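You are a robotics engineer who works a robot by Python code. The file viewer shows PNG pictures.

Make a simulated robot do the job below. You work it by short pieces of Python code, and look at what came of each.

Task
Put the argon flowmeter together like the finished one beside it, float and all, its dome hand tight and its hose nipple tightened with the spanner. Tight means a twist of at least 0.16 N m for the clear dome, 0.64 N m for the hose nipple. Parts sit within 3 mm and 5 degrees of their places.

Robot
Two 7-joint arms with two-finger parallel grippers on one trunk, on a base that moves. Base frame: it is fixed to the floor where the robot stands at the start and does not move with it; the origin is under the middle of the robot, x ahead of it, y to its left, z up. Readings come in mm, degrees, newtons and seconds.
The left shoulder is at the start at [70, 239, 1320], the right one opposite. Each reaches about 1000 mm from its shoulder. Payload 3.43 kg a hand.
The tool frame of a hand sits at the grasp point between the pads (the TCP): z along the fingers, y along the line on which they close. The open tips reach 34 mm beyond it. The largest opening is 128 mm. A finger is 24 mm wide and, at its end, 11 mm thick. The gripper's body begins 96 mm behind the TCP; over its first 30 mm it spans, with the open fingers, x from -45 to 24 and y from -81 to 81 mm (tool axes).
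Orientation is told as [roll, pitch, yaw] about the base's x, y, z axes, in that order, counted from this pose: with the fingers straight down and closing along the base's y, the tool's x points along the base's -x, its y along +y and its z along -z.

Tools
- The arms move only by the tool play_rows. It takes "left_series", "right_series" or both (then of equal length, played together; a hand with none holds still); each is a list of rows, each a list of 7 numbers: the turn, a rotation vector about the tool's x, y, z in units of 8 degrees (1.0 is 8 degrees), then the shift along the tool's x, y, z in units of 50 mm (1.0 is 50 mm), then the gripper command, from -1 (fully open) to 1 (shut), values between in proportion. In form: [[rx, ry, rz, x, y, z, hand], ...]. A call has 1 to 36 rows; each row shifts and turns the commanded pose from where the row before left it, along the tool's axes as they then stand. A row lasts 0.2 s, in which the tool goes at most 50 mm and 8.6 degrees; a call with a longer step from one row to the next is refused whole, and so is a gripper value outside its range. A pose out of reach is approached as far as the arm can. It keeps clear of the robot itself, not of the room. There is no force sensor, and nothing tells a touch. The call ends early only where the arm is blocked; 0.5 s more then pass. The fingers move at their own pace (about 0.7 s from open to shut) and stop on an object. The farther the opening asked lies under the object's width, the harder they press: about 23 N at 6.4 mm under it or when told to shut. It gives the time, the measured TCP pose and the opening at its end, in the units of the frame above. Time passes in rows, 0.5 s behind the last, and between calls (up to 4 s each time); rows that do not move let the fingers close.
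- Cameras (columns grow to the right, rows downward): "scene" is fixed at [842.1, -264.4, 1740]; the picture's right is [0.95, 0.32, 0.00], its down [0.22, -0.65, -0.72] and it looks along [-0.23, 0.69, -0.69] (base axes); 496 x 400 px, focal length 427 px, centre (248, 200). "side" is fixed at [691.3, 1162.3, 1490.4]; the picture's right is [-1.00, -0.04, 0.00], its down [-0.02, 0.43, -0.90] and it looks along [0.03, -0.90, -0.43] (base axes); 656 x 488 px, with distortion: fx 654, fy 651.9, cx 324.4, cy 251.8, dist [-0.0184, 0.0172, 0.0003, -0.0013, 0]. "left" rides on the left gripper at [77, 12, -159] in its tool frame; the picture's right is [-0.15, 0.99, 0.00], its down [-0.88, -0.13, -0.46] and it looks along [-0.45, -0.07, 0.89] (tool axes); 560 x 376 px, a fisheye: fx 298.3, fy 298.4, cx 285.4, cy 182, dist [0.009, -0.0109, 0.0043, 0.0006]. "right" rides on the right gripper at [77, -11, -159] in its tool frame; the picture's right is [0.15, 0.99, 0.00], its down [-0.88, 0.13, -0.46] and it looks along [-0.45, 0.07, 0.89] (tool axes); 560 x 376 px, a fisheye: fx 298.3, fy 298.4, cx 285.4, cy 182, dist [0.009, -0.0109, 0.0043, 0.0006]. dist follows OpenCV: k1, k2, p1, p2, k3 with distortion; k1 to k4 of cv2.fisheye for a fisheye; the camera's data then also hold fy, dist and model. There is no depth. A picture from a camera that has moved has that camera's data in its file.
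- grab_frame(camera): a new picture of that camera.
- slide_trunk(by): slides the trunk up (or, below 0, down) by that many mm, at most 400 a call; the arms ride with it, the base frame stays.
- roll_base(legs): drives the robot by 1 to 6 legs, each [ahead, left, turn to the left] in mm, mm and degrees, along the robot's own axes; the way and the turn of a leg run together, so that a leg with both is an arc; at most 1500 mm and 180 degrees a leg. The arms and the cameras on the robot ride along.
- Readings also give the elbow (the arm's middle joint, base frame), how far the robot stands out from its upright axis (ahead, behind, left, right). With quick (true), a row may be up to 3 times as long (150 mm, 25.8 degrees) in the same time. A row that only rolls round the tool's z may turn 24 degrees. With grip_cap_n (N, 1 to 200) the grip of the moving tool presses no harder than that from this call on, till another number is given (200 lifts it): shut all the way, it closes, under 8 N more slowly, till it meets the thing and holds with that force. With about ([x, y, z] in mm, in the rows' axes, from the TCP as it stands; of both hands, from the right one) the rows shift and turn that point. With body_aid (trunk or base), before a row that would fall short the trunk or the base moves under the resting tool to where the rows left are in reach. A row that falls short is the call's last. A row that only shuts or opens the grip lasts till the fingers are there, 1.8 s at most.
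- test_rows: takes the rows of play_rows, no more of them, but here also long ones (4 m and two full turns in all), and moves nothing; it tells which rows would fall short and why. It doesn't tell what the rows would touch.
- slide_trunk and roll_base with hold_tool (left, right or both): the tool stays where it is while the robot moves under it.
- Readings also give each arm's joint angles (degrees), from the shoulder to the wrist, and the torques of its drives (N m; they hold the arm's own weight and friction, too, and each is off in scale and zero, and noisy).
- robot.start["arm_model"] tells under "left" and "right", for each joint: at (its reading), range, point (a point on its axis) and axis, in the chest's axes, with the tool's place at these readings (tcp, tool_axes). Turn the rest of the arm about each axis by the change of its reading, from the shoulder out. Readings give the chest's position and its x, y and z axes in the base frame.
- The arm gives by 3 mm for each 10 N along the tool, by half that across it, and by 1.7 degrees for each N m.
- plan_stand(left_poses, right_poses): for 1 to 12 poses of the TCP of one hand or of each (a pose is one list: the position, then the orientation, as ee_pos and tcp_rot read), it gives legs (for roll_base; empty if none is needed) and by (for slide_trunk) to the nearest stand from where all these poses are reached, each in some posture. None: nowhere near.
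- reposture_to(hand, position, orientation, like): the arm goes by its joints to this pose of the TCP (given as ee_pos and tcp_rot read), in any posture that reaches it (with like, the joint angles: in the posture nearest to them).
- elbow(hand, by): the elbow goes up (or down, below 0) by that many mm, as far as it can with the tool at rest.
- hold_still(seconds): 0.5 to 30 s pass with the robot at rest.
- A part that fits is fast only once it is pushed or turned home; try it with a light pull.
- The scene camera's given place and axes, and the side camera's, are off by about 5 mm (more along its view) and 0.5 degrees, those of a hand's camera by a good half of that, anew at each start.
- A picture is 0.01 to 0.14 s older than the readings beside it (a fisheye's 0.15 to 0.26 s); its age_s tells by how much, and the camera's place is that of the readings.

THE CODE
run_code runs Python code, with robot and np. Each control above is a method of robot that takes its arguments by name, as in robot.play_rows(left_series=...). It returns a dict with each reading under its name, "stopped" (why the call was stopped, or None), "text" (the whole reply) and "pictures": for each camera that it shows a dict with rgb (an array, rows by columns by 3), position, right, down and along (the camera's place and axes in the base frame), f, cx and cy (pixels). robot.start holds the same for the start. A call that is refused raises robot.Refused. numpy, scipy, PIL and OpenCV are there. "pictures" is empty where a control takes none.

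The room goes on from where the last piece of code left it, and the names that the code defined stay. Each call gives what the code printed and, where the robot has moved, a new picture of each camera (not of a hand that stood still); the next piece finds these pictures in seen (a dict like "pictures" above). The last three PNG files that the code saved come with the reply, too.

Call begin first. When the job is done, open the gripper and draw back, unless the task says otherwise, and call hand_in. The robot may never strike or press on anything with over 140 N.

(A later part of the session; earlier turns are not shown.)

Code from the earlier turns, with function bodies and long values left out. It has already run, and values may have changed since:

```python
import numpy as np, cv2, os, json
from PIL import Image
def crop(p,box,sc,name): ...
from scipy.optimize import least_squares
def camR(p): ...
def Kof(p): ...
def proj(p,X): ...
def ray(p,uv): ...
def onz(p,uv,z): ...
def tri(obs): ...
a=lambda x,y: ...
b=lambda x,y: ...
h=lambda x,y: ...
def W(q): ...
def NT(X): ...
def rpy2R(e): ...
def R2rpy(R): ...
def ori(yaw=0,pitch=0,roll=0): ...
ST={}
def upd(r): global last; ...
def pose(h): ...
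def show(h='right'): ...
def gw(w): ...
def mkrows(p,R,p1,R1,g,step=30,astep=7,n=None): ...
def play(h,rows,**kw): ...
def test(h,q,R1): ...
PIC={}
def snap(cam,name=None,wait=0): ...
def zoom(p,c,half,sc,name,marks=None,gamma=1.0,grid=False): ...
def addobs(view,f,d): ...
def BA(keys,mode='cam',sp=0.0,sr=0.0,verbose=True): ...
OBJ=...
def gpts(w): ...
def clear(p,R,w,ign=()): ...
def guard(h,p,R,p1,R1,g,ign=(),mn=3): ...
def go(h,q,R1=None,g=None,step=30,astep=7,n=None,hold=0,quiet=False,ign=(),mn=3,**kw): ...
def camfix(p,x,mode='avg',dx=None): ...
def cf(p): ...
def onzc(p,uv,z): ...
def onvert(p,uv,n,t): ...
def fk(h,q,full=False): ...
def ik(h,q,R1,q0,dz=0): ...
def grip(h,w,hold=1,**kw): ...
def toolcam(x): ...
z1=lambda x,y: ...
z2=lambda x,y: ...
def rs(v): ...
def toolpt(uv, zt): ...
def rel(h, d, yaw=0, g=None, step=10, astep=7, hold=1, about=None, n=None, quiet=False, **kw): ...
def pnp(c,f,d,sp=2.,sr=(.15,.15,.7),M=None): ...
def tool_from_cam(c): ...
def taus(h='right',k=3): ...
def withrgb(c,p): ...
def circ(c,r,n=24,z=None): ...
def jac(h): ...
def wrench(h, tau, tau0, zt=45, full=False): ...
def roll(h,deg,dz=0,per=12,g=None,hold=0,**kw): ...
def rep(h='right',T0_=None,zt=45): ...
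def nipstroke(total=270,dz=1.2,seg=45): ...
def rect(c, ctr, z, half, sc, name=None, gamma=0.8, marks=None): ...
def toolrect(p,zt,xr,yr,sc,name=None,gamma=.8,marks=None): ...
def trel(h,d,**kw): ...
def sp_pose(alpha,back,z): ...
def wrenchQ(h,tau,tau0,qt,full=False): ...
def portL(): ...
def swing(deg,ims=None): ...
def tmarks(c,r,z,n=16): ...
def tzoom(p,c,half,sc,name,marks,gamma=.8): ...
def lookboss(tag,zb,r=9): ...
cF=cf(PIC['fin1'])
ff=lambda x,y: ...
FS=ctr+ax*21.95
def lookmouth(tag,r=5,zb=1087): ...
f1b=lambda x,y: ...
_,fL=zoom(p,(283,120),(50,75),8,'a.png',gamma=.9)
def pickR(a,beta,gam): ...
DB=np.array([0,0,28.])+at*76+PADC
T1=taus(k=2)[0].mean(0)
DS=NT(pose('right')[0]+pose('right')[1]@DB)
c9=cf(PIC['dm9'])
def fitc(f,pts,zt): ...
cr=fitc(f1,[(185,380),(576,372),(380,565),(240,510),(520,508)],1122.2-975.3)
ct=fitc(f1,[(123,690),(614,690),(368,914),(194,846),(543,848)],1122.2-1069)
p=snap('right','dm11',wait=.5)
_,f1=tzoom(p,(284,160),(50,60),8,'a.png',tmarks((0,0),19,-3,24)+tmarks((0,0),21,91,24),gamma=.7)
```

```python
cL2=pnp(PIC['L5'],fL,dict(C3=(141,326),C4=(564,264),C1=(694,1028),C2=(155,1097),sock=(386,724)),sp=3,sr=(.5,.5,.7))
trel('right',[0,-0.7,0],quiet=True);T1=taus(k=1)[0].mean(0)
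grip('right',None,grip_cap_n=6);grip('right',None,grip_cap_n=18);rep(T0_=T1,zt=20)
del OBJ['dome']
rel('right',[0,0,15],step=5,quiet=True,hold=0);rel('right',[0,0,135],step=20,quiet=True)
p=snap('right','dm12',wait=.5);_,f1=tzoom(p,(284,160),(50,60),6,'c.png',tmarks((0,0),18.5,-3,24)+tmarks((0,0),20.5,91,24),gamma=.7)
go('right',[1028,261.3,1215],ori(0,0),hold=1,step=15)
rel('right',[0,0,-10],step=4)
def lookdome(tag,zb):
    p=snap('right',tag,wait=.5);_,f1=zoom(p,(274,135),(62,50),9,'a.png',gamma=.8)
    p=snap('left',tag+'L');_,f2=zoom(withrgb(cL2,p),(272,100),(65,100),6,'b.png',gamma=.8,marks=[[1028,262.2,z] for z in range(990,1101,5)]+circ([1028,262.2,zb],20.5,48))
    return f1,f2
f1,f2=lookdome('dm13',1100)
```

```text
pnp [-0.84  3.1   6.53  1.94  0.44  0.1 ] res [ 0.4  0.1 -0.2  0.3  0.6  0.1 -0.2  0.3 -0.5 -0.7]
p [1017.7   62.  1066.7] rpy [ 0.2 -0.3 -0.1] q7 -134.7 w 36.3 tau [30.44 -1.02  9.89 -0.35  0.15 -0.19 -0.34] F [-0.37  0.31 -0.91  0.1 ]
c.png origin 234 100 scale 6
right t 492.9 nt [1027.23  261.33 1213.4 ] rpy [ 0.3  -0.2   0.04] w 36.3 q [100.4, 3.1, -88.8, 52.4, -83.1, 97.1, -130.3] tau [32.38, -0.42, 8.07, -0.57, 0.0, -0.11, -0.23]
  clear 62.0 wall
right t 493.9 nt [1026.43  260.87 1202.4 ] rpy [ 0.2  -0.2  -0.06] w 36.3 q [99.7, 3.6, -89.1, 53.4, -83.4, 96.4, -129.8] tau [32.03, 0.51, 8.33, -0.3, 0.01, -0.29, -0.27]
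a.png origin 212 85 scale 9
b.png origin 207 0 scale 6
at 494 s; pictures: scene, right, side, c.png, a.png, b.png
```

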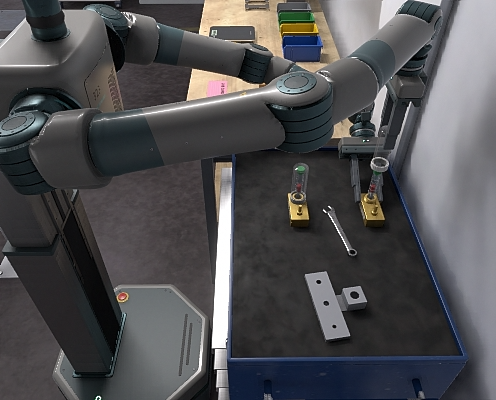

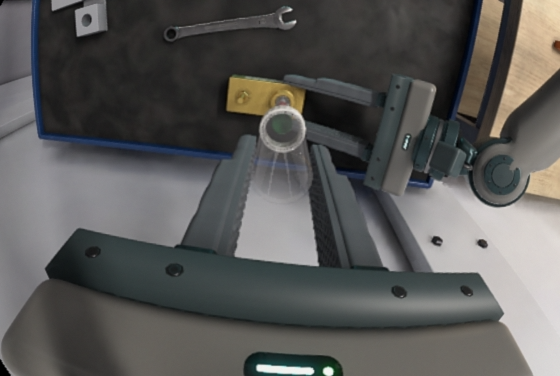

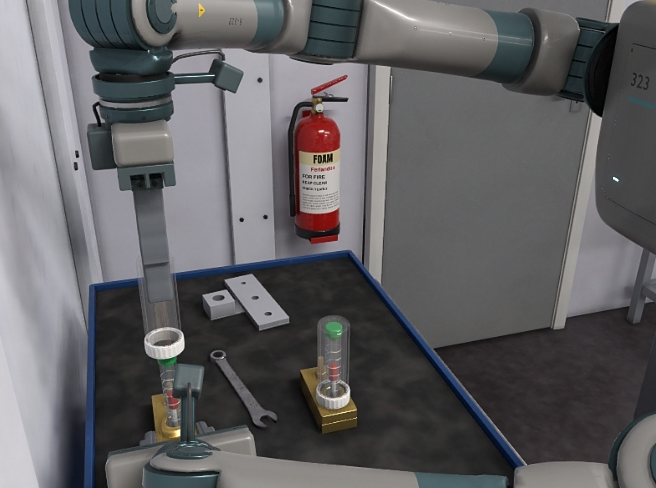

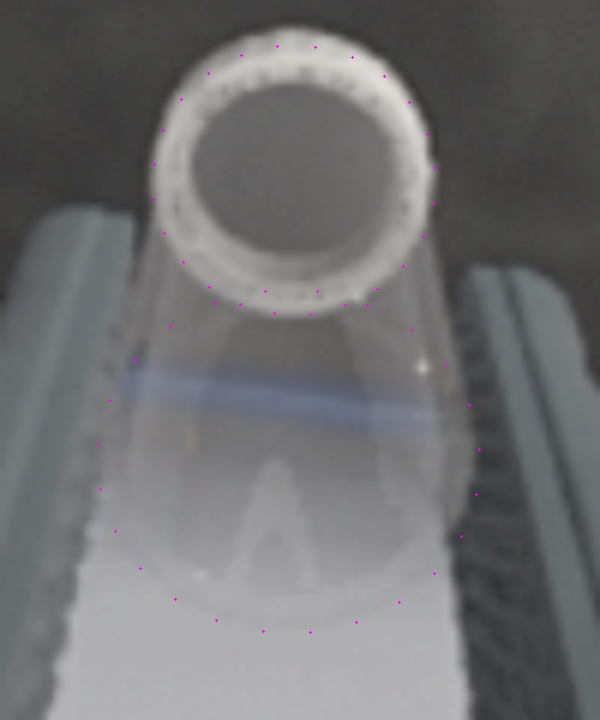

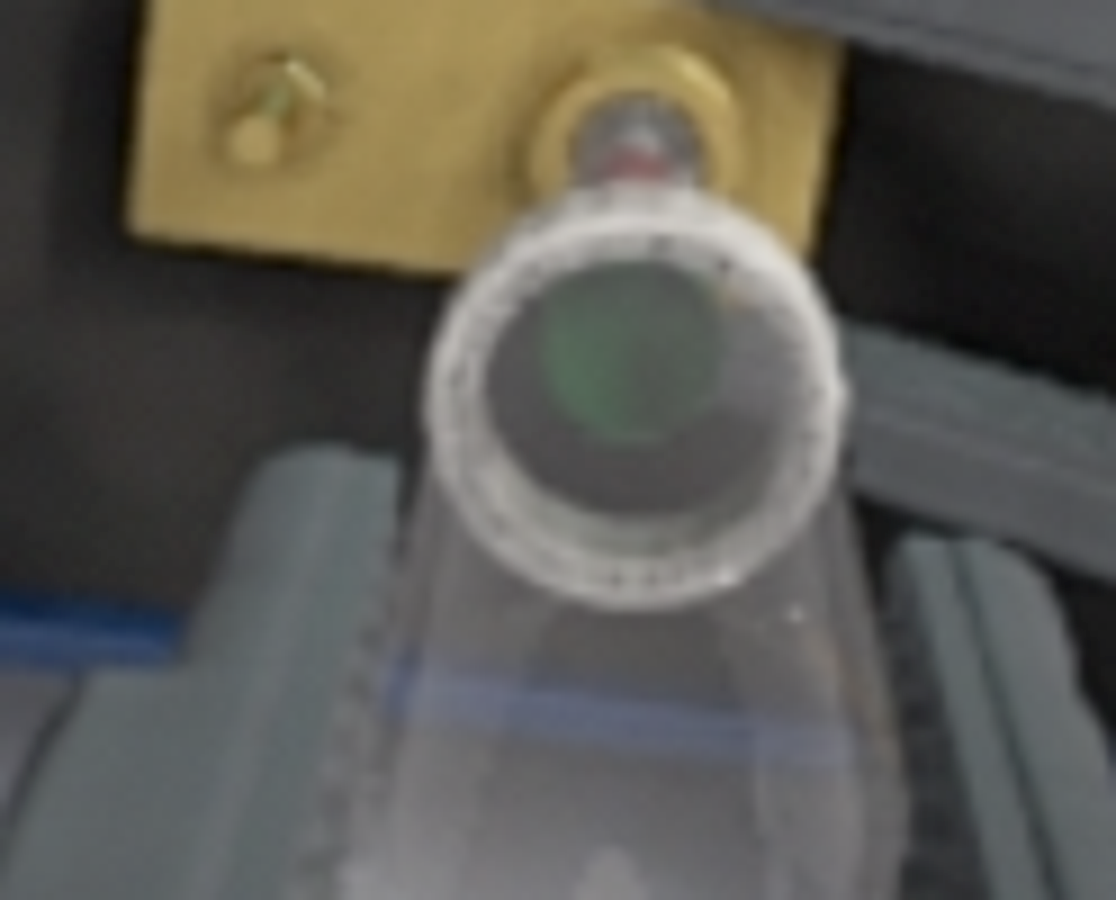

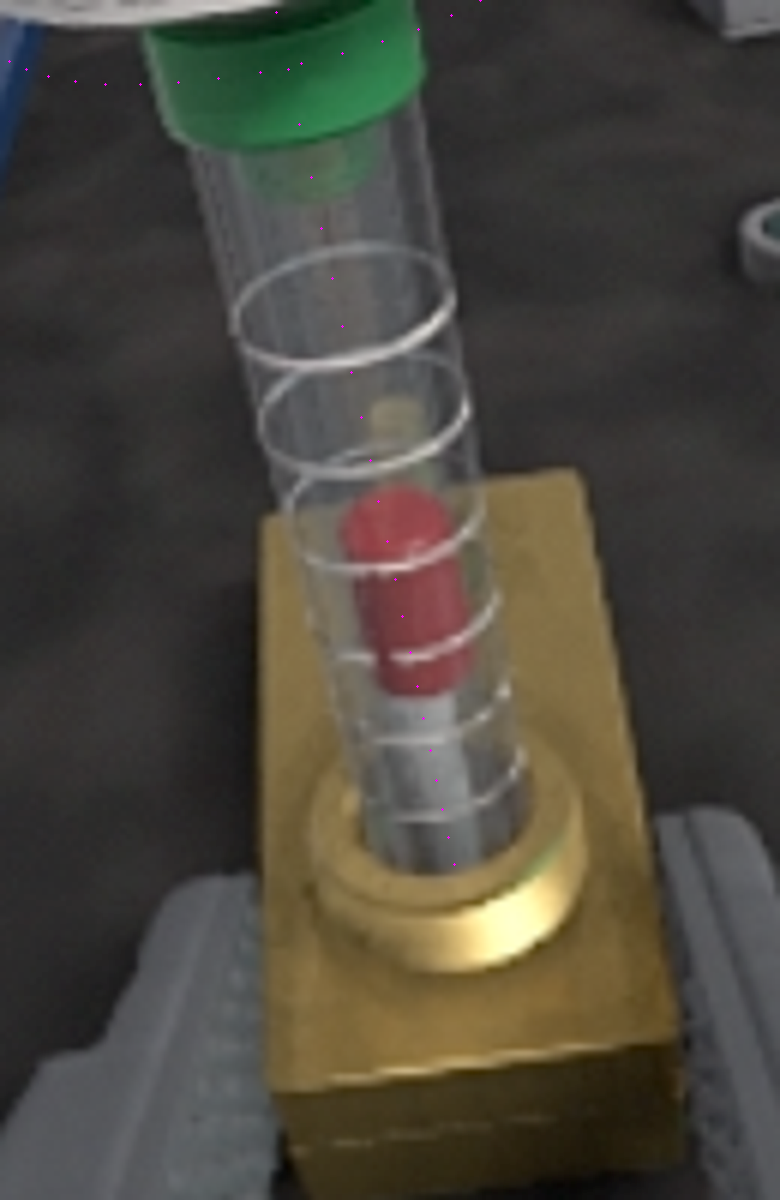

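```python
rel('right',[0,0,-2],quiet=True);T1=taus(k=1)[0].mean(0)
for d in(6,6,10,25,25,19):
    rel('right',[0,0,-d],step=4,quiet=True);rep(T0_=T1,zt=105)
    if wrench('right',ST['right_joint torques'],T1,105)[2]<-4: break
f1,f2=lookdome('dm14',1003)
```

```text
p [1027.5  261.8 1194.4] rpy [ 0.2 -0.2 -0.1] q7 -129.6 w 36.3 tau [32.37  0.23  8.42 -0.37 -0.08 -0.33 -0.25] F [ 0.48  0.14 -1.17  0.01]
p [1026.3  260.7 1187.4] rpy [ 0.2 -0.2 -0.1] q7 -129.3 w 36.3 tau [32.24  0.39  8.67 -0.64 -0.04 -0.39 -0.24] F [ 0.53  0.33 -1.09 -0.  ]
p [1029.   261.5 1178.7] rpy [ 0.2 -0.4  0. ] q7 -129.2 w 36.3 tau [32.33  0.39  8.68  0.14  0.   -0.32 -0.21] F [ 0.24  0.3  -1.01 -0.02]
p [1027.5  260.5 1152.8] rpy [ 0.2 -0.2 -0.1] q7 -128.7 w 36.3 tau [32.36 -0.84  8.61 -0.29 -0.12 -0.24 -0.35] F [ 0.38 -0.05 -0.98  0.12]
p [1028.5  260.1 1129.2] rpy [ 0.2 -0.2 -0.1] q7 -128.5 w 36.3 tau [32.64 -0.45  8.87 -0.25 -0.1  -0.28 -0.26] F [ 0.39  0.08 -0.46  0.03]
p [1028.1  261.9 1109.6] rpy [ 0.2 -0.2 -0.1] q7 -128.1 w 36.3 tau [33.37 -0.58  9.26 -0.28  0.05 -0.1  -0.32] F [-0.28 -0.08  1.01  0.09]
a.png origin 212 85 scale 9
b.png origin 207 0 scale 6
at 504 s; pictures: scene, right, side, a.png, b.png
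```

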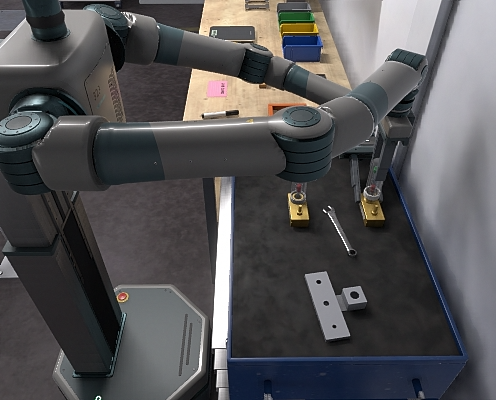

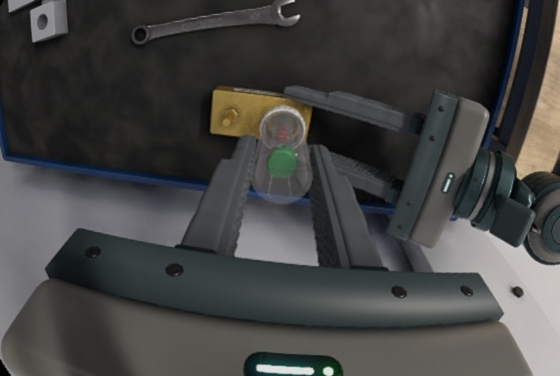

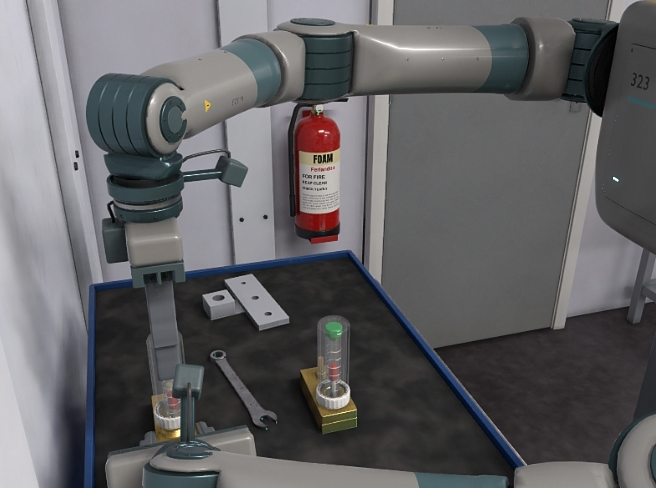

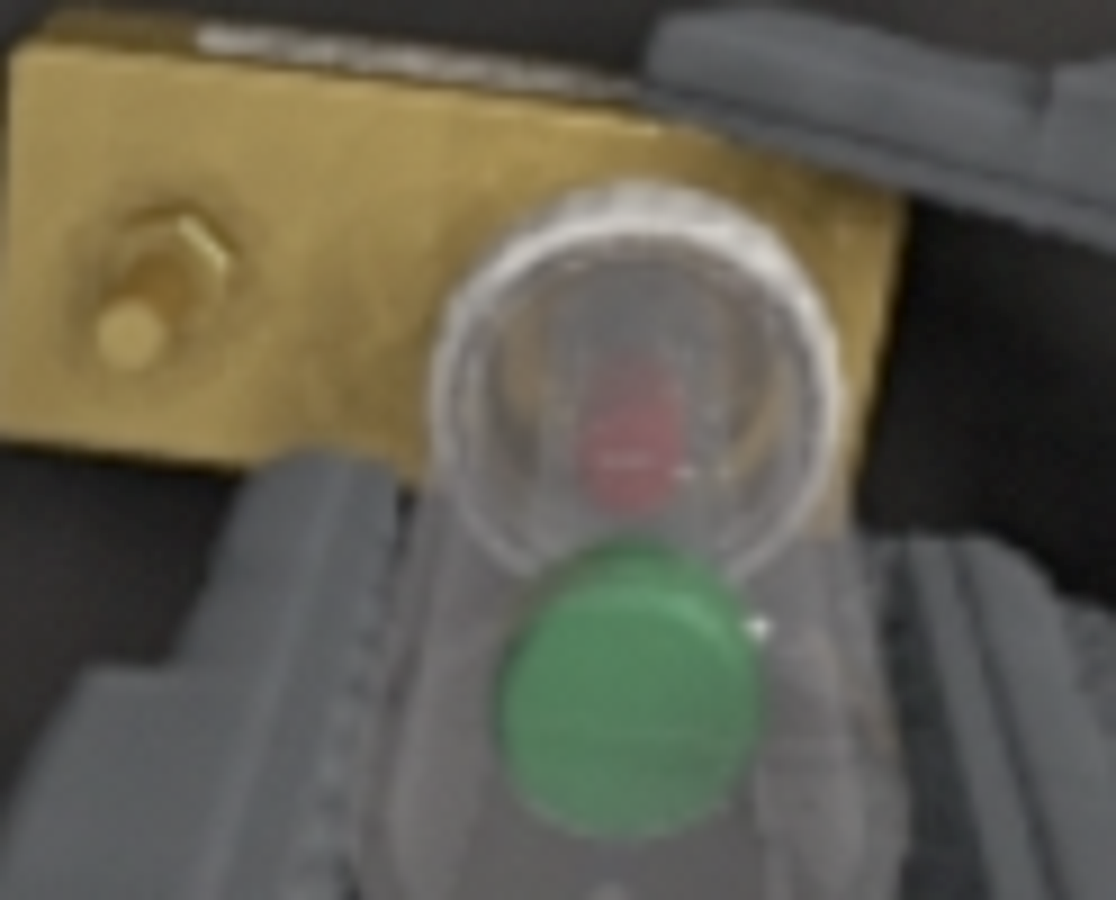

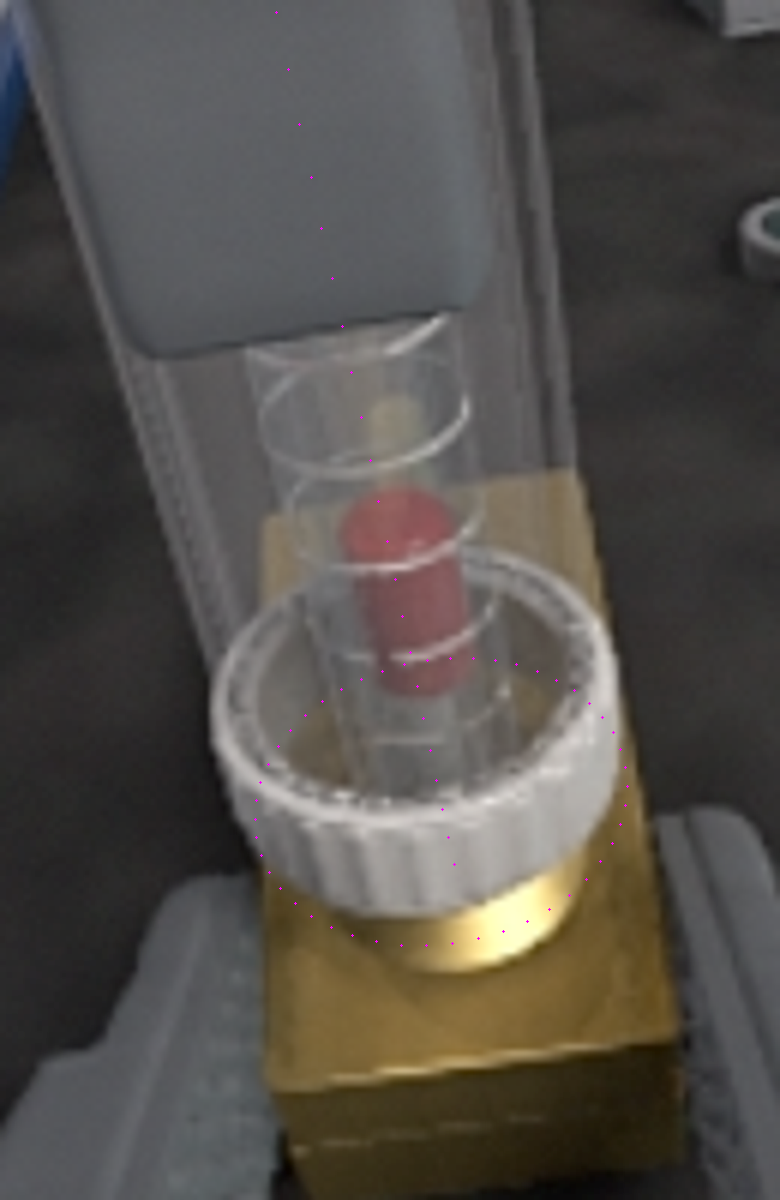

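```python
rel('right',[-0.2,0.2,-3],step=1.5,quiet=True);T1=taus(k=3)[0].mean(0);print(T1)
for i in range(12):
    rel('right',[0,0,-1.6],step=1,quiet=True);rep(T0_=T1,zt=105)
    if wrench('right',ST['right_joint torques'],T1,105)[2]<-4.5: break
f1,f2=lookdome('dm15',995)
```

```text
[32.89 -0.87  8.76 -0.12  0.   -0.22 -0.27]
p [1027.1  260.9 1104.5] rpy [ 0.1 -0.2  0. ] q7 -128.0 w 36.3 tau [32.47  0.09  8.7  -0.06 -0.06 -0.31 -0.25] F [ 0.33  0.06 -0.64 -0.02]
p [1026.4  262.4 1104.1] rpy [ 0.2 -0.2  0. ] q7 -127.9 w 36.3 tau [31.97 -0.54  8.75  0.05 -0.01 -0.35 -0.25] F [ 0.27  0.29 -1.2  -0.02]
p [1027.6  263.2 1101.6] rpy [ 0.2 -0.2  0. ] q7 -128.1 w 36.3 tau [32.42 -0.84  8.9   0.03 -0.03 -0.26 -0.24] F [ 0.14  0.07 -0.46 -0.03]
p [1026.7  262.4 1100.9] rpy [ 0.2 -0.2  0. ] q7 -128.1 w 36.3 tau [32.75 -0.95  8.73 -0.46 -0.01 -0.25 -0.35] F [ 0.12  0.03 -0.21  0.07]
p [1027.7  261.2 1098.3] rpy [ 0.  -0.1  0. ] q7 -128.1 w 36.3 tau [32.37 -0.52  8.59  0.28  0.17 -0.14 -0.22] F [-0.53  0.11 -0.57 -0.05]
p [1027.6  261.2 1098.3] rpy [ 0.  -0.1  0. ] q7 -128.2 w 36.3 tau [30.72 -1.35  7.85  0.36  0.27 -0.03 -0.17] F [-0.96  0.1  -2.9  -0.09]
p [1027.5  261.2 1098.3] rpy [ 0.  -0.1  0. ] q7 -128.3 w 36.3 tau [28.07 -1.49  6.87  0.39  0.22  0.03 -0.28] F [-0.93 -0.1  -6.64  0.01]
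a.png origin 212 85 scale 9
b.png origin 207 0 scale 6
at 513 s; pictures: scene, right, side, a.png, b.png
```

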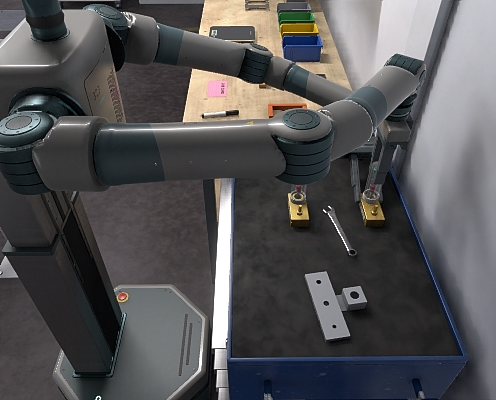

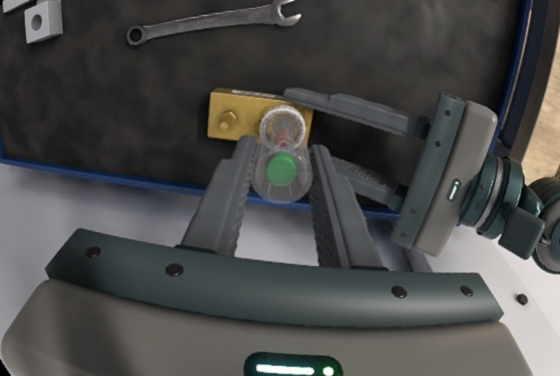

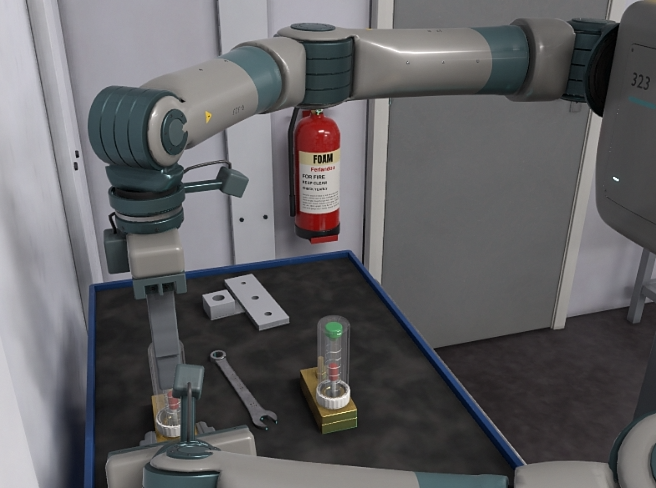

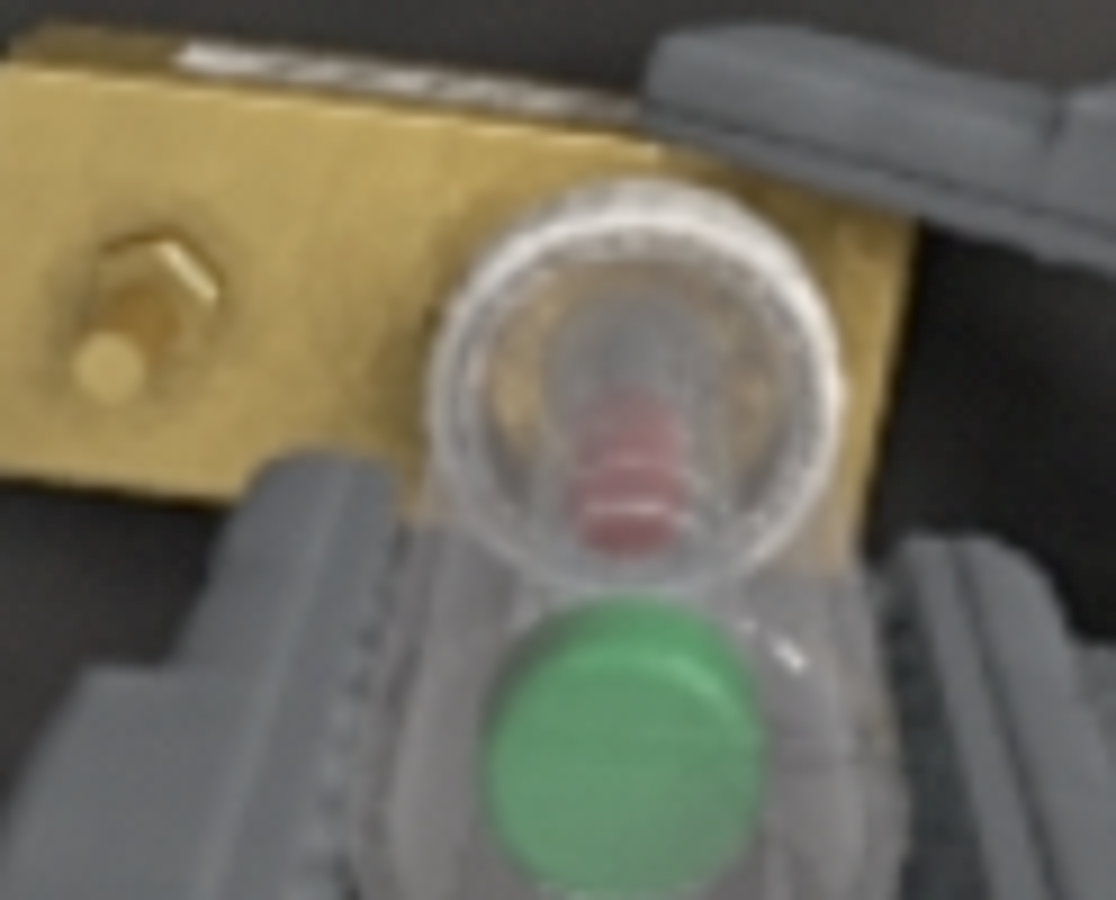

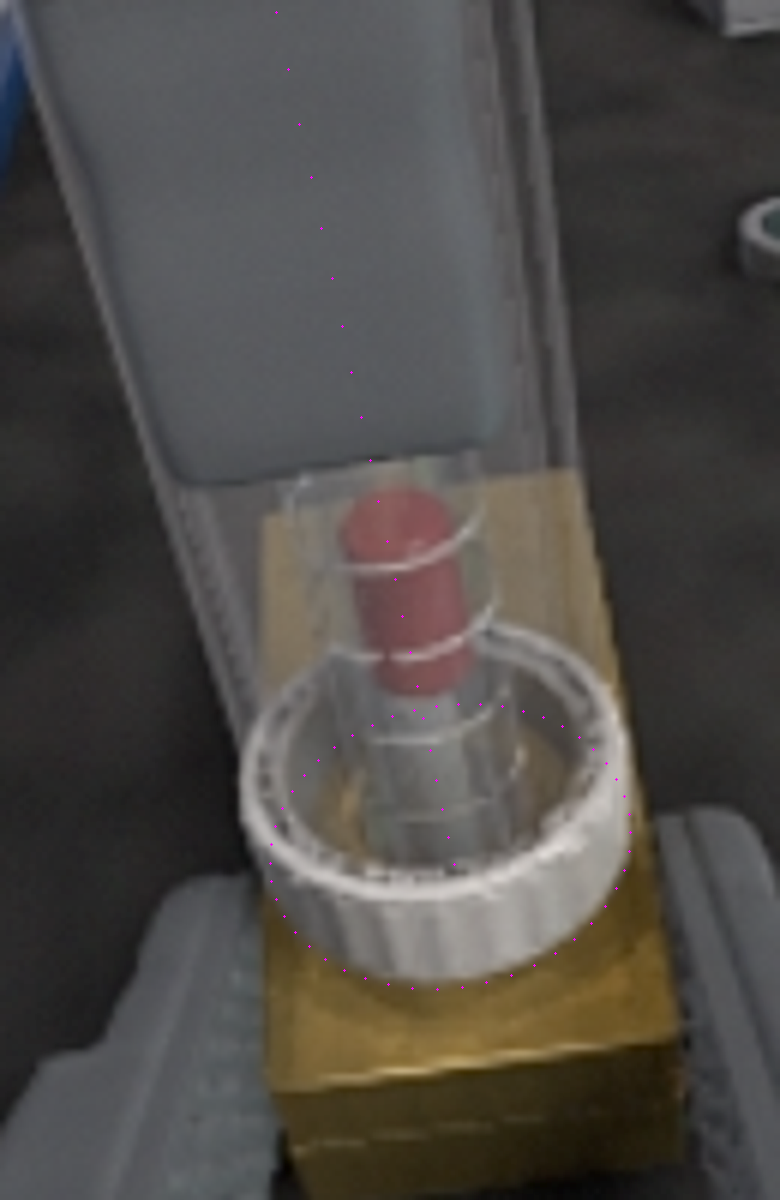

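```python
rel('right',[0.4,0,0.6],quiet=True,hold=0)
def dview(tag=None):
    p=snap('left',tag);return zoom(withrgb(cL2,p),(281,137),(42,38),6,None,gamma=.8,marks=circ([1028,262.2,987.5],20.5,48))[0]
def turn(total,seg,pitch,lim=0.14):
    done=0
    while done<total-1e-6:
        fz=wrench('right',ST['right_joint torques'],T1,105)[2]
        dz=pitch*seg/360+np.clip((fz+3)*0.12,-.4,.4)
        roll('right',seg,dz,per=10,hold=0);done+=seg;rep(T0_=T1,zt=105)
        if ST['right_joint torques'][6]-T1[6]>lim: print('twist up');break
    return done
V0=dview();d=turn(270,30,2.0,.2);V1=dview()
Image.fromarray(np.hstack([V0,V1])).save('a.png')
```

```text
p [1027.8  261.4 1098.1] rpy [ -0.1  -0.1 -29.7] q7 -98.7 w 36.3 tau [29.83 -0.68  7.52 -0.51 -0.15 -0.46 -0.17] F [ 0.84  0.26 -4.87 -0.1 ]
p [1027.9  261.5 1098. ] rpy [  0.    0.  -59.7] q7 -68.9 w 36.3 tau [29.73 -0.33  7.12 -0.02 -0.24 -0.71 -0.24] F [ 1.48  0.65 -5.76 -0.03]
p [1027.8  261.5 1097.9] rpy [  0.1  -0.1 -89.8] q7 -38.6 w 36.3 tau [30.52 -0.66  7.75  0.05  0.3   0.08 -0.21] F [-1.19 -0.18 -3.01 -0.06]
p [1027.9  261.5 1097.8] rpy [   0.2   -0.1 -119.9] q7 -8.8 w 36.3 tau [29.61 -0.92  7.35 -0.69 -0.32 -0.33 -0.21] F [ 0.97 -0.3  -5.14 -0.06]
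p [1027.4  262.3 1098.5] rpy [   0.1   -0.2 -149.6] q7 20.9 w 36.3 tau [29.5  -1.04  7.15 -0.93 -0.08 -0.38 -0.22] F [ 0.58  0.17 -5.39 -0.06]
p [1027.3  262.2 1098.4] rpy [   0.1    0.1 -179.5] q7 51.0 w 36.3 tau [30.9  -1.14  7.84 -0.4  -0.13 -0.44 -0.25] F [ 0.73  0.27 -3.38 -0.02]
p [1027.3  262.2 1098.3] rpy [  0.1  -0.1 150.1] q7 81.3 w 36.3 tau [30.   -0.85  7.57 -0.26 -0.11 -0.5  -0.15] F [ 0.8   0.44 -4.71 -0.12]
p [1027.1  262.  1098.2] rpy [  0.    0.1 120.1] q7 111.2 w 36.3 tau [30.26 -1.39  7.72  0.27  0.28  0.   -0.2 ] F [-1.03  0.03 -3.48 -0.07]
p [1027.2  262.  1098. ] rpy [ 0.1  0.  90.3] q7 140.8 w 36.3 tau [31.69 -0.98  7.29 -0.83 -0.26 -0.54 -0.22] F [ 1.26  0.19 -3.11 -0.06]
at 524 s; pictures: scene, right, side, a.png
```

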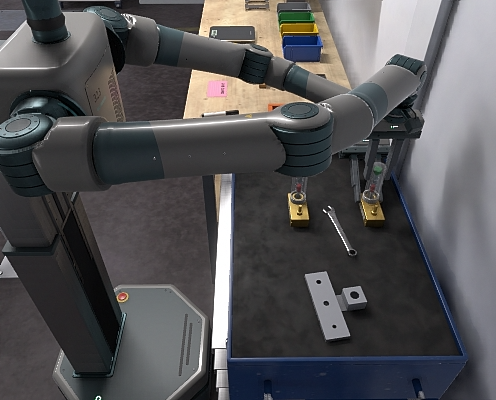

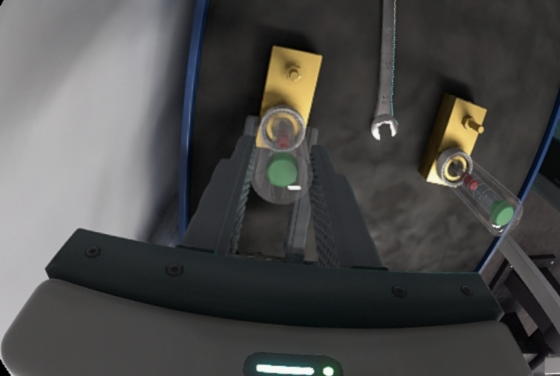

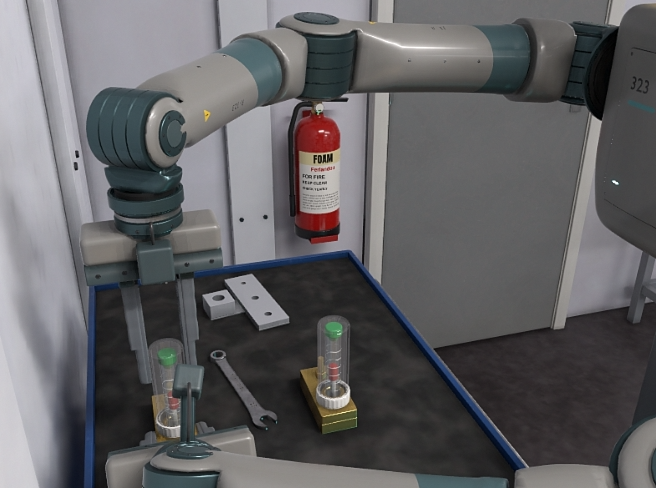

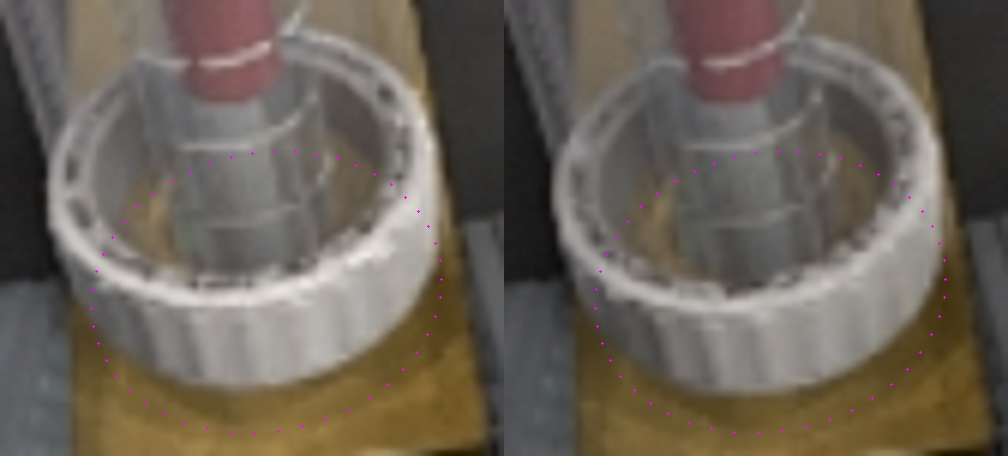

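```python
for d in(2,2.5):
    rel('right',[0,0,d],step=1.3,quiet=True);rep(T0_=T1,zt=105)
V2=dview();held=wrench('right',ST['right_joint torques'],T1,105)[2]>3
rel('right',[0,0,-2.7],step=1.4,quiet=True);rep(T0_=T1,zt=105)
def rewind(deg=270):
    grip('right',50,hold=1);roll('right',-deg,per=22.5,hold=1);grip('right',None,hold=1)
if held:
    rewind();rep(T0_=T1,zt=105)
    d=turn(270,45,2.0,.16)
V3=dview()
Image.fromarray(np.hstack([V1,V2,V3])).save('a.png')
```

```text
p [1027.3  262.1 1098. ] rpy [ 0.1  0.1 90.1] q7 140.9 w 36.3 tau [33.52 -1.43  8.79 -0.94  0.02 -0.78 -0.23] F [ 1.08  1.23  0.06 -0.05]
p [1027.5  262.1 1098.1] rpy [ 0.   0.1 90.1] q7 141.3 w 36.3 tau [37.76 -0.18 11.   -0.2  -0.09 -0.36 -0.19] F [ 0.44  0.14  7.13 -0.08]
p [1027.7  262.1 1098.1] rpy [ 0.1  0.1 90.1] q7 141.1 w 36.3 tau [35.88 -0.2   9.39 -1.71 -0.47 -0.46 -0.32] F [ 1.6  -0.41  3.63  0.03]
p [1027.2  262.1 1097.5] rpy [-0.1  0.1  0. ] q7 -128.6 w 36.4 tau [34.23 -0.39  9.8  -0.2  -0.33 -0.66 -0.27] F [1.55 0.42 1.71 0.  ]
p [1027.   262.5 1097.3] rpy [  0.    0.1 -44.8] q7 -83.6 w 36.4 tau [32.66 -0.71  9.06 -0.23  0.   -0.2  -0.23] F [-0.02 -0.03  0.06 -0.04]
p [1027.3  262.6 1097.1] rpy [  0.1   0.  -89.9] q7 -38.5 w 36.4 tau [32.2   0.56  7.99  0.28 -0.09  0.24 -0.21] F [-0.64 -1.24 -0.87 -0.06]
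p [1028.3  263.  1097. ] rpy [   0.1   -0.1 -135. ] q7 6.5 w 36.4 tau [32.26 -0.96  8.28 -0.03  0.17  0.18 -0.16] F [-1.11 -0.59 -0.54 -0.11]
p [1028.3  262.8 1096.8] rpy [   0.2   -0.1 -179.9] q7 51.3 w 36.4 tau [30.58 -1.21  7.94  0.3   0.29 -0.29 -0.25] F [-0.51  0.68 -3.33 -0.02]
p [1028.2  260.2 1096.7] rpy [  0.1   0.  135.2] q7 96.1 w 36.4 tau [31.72 -2.34  8.19 -0.2   0.38 -0.04 -0.22] F [-1.16  0.3  -1.43 -0.05]
p [1028.1  260.1 1096.5] rpy [ 0.1  0.  89.9] q7 141.3 w 36.4 tau [31.56 -2.34  8.68 -0.08  0.11 -0.92 -0.18] F [ 1.05  1.84 -2.55 -0.09]
at 543 s; pictures: scene, side, a.png
```

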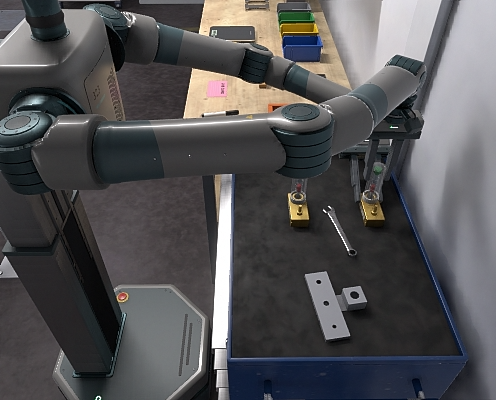

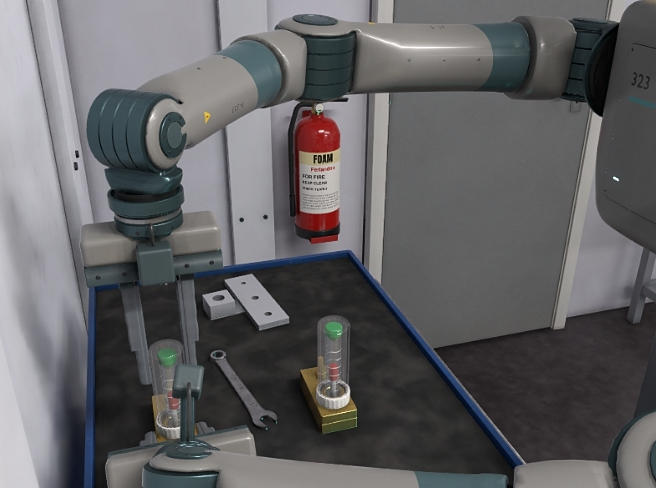

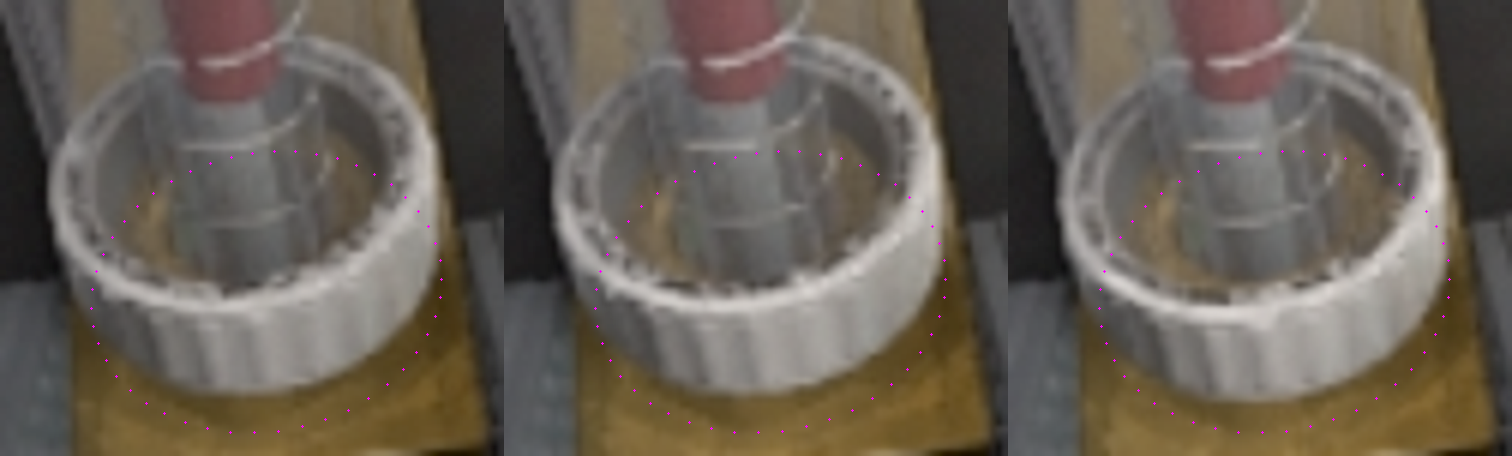

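```python
Vs=[V3]
for k in range(3):
    grip('right',50,hold=1,grip_cap_n=9);roll('right',-270,per=22.5,hold=1);grip('right',None,hold=1)
    d=turn(270,45,1.5,.15);Vs.append(dview());print('stroke',d)
    if d<270 or ST['right_joint torques'][6]-T1[6]>.15: break
Image.fromarray(np.hstack(Vs[-3:])).save('a.png')
```

```text
p [1028.1  262.2 1095.1] rpy [ -0.1  -0.1 -45. ] q7 -83.7 w 36.6 tau [33.16  1.44  7.97 -1.   -0.64 -0.29 -0.22] F [ 1.66 -1.12 -0.7  -0.06]
p [1027.7  262.1 1094.8] rpy [ -0.1  -0.2 -90.1] q7 -38.5 w 36.6 tau [32.23 -0.74  8.16 -0.73 -0.52 -0.51 -0.21] F [ 1.73 -0.25 -1.86 -0.06]
p [1028.4  261.8 1095.4] rpy [   0.1   -0.1 -134.8] q7 6.3 w 36.6 tau [31.47  0.16  7.84 -0.16 -0.61 -0.68 -0.2 ] F [ 2.23 -0.04 -3.29 -0.06]
p [1028.4  262.  1095.2] rpy [  0.1   0.1 179.9] q7 51.6 w 36.6 tau [31.75  0.45  7.81 -0.43 -0.52 -0.51 -0.19] F [ 1.75 -0.31 -2.71 -0.08]
p [1028.5  262.  1095. ] rpy [  0.    0.2 135.2] q7 96.3 w 36.6 tau [30.98  0.95  6.84 -1.79 -0.63 -0.09 -0.22] F [ 1.35 -1.57 -3.74 -0.07]
p [1028.7  261.5 1094.9] rpy [ 0.1  0.  90.3] q7 141.0 w 36.6 tau [32.41  1.35  7.83 -1.64 -0.65  0.02 -0.24] F [ 1.16 -1.85 -1.08 -0.05]
stroke 270
p [1028.7  262.6 1093.2] rpy [  0.1   0.  -45. ] q7 -83.5 w 36.9 tau [33.11  0.29  8.1  -1.3  -0.58 -0.31 -0.28] F [ 1.57 -0.92 -0.66 -0.  ]
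p [1028.6  262.5 1093. ] rpy [  0.    0.1 -90.1] q7 -38.4 w 36.9 tau [32.33  1.41  8.12 -1.51 -0.63 -0.07 -0.23] F [ 1.27 -1.59 -1.14 -0.05]
p [1028.8  261.9 1092.7] rpy [  -0.1   -0.1 -134.8] q7 6.2 w 36.9 tau [33.1   1.33  7.75 -0.77 -0.75 -0.11 -0.16] F [ 1.54 -1.67 -0.78 -0.11]
p [1028.7  262.  1092.5] rpy [   0.    -0.1 -179.8] q7 51.1 w 36.9 tau [32.01  1.56  7.68 -1.37 -0.88 -0.26 -0.2 ] F [ 2.16 -1.58 -2.26 -0.08]
p [1028.7  261.9 1092.3] rpy [ -0.1  -0.2 134.9] q7 96.6 w 36.9 tau [32.03  1.7   6.98 -1.18 -0.91 -0.26 -0.18] F [ 2.23 -1.66 -2.91 -0.1 ]
p [1028.6  260.5 1092.4] rpy [ 0.  -0.3 90.1] q7 141.3 w 36.3 tau [31.74 -0.87  8.55 -0.35 -0.06 -0.65 -0.02] F [ 0.96  0.88 -2.11 -0.25]
twist up
stroke 270
at 573 s; pictures: scene, right, side, a.png
```

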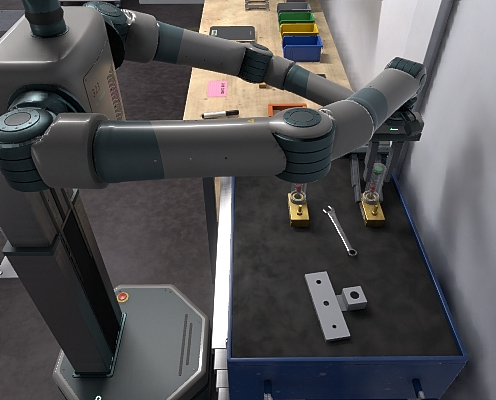

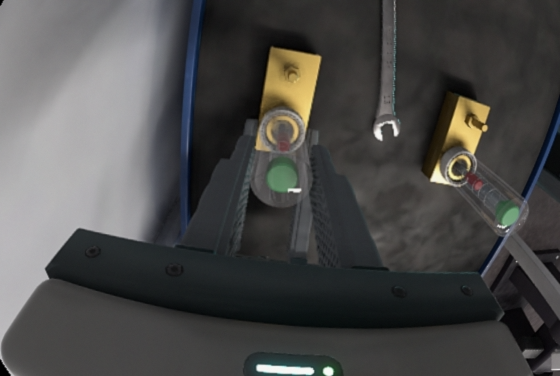

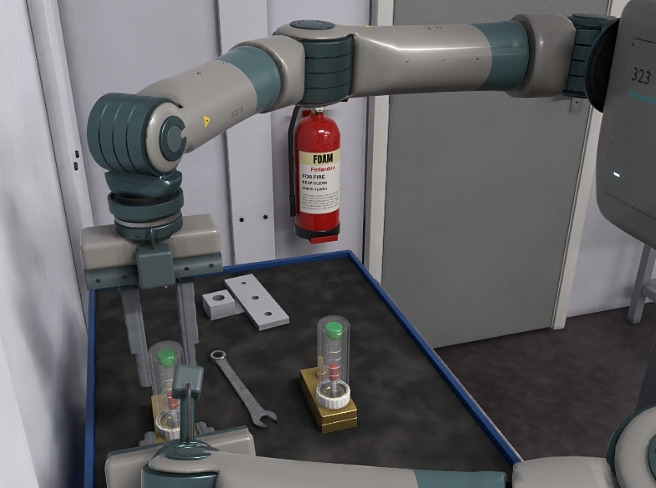

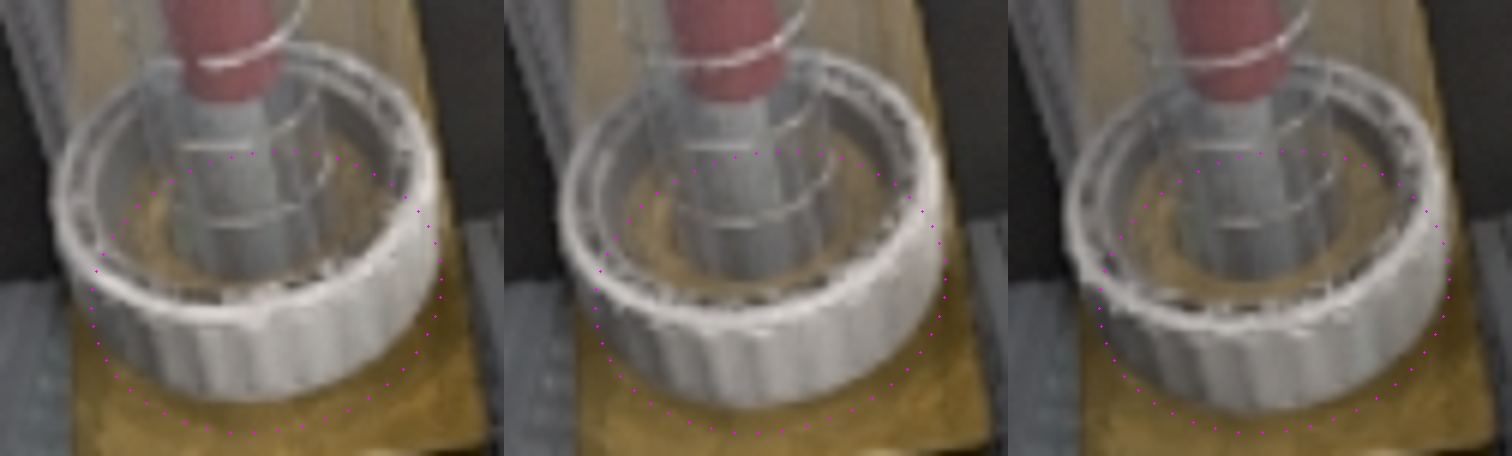

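```python
T,_=taus(k=4);print(T,T1)
zoom(cF,[FS[0],FS[1],995],(36,36),12,'a.png',marks=circ([FS[0],FS[1],1005.5],20.5,48)+circ([FS[0],FS[1],991.5],20.5,48),gamma=.8)
p=snap('left','dm16L');zoom(withrgb(cL2,p),(281,137),(42,38),11,'b.png',gamma=.8,marks=circ([1028,262.2,1005.5],20.5,48)+circ([1028,262.2,991.5],20.5,48))
p=snap('right','dm16');zoom(p,(370,140),(140,90),5,'c.png',gamma=.8)
```

```text
[[31.95 -1.45  8.76 -0.02  0.15 -0.67 -0.1 ]
 [31.46 -1.79  8.69  0.41  0.21 -0.7  -0.2 ]
 [31.33 -1.46  8.53  0.15  0.21 -0.71 -0.13]
 [31.52 -2.03  8.34  0.16  0.17 -0.69 -0.23]] [32.89 -0.87  8.76 -0.12  0.   -0.22 -0.27]
a.png origin 250 102 scale 12
b.png origin 239 99 scale 11
c.png origin 230 50 scale 5
at 575 s; pictures: scene, side, a.png, b.png, c.png
```

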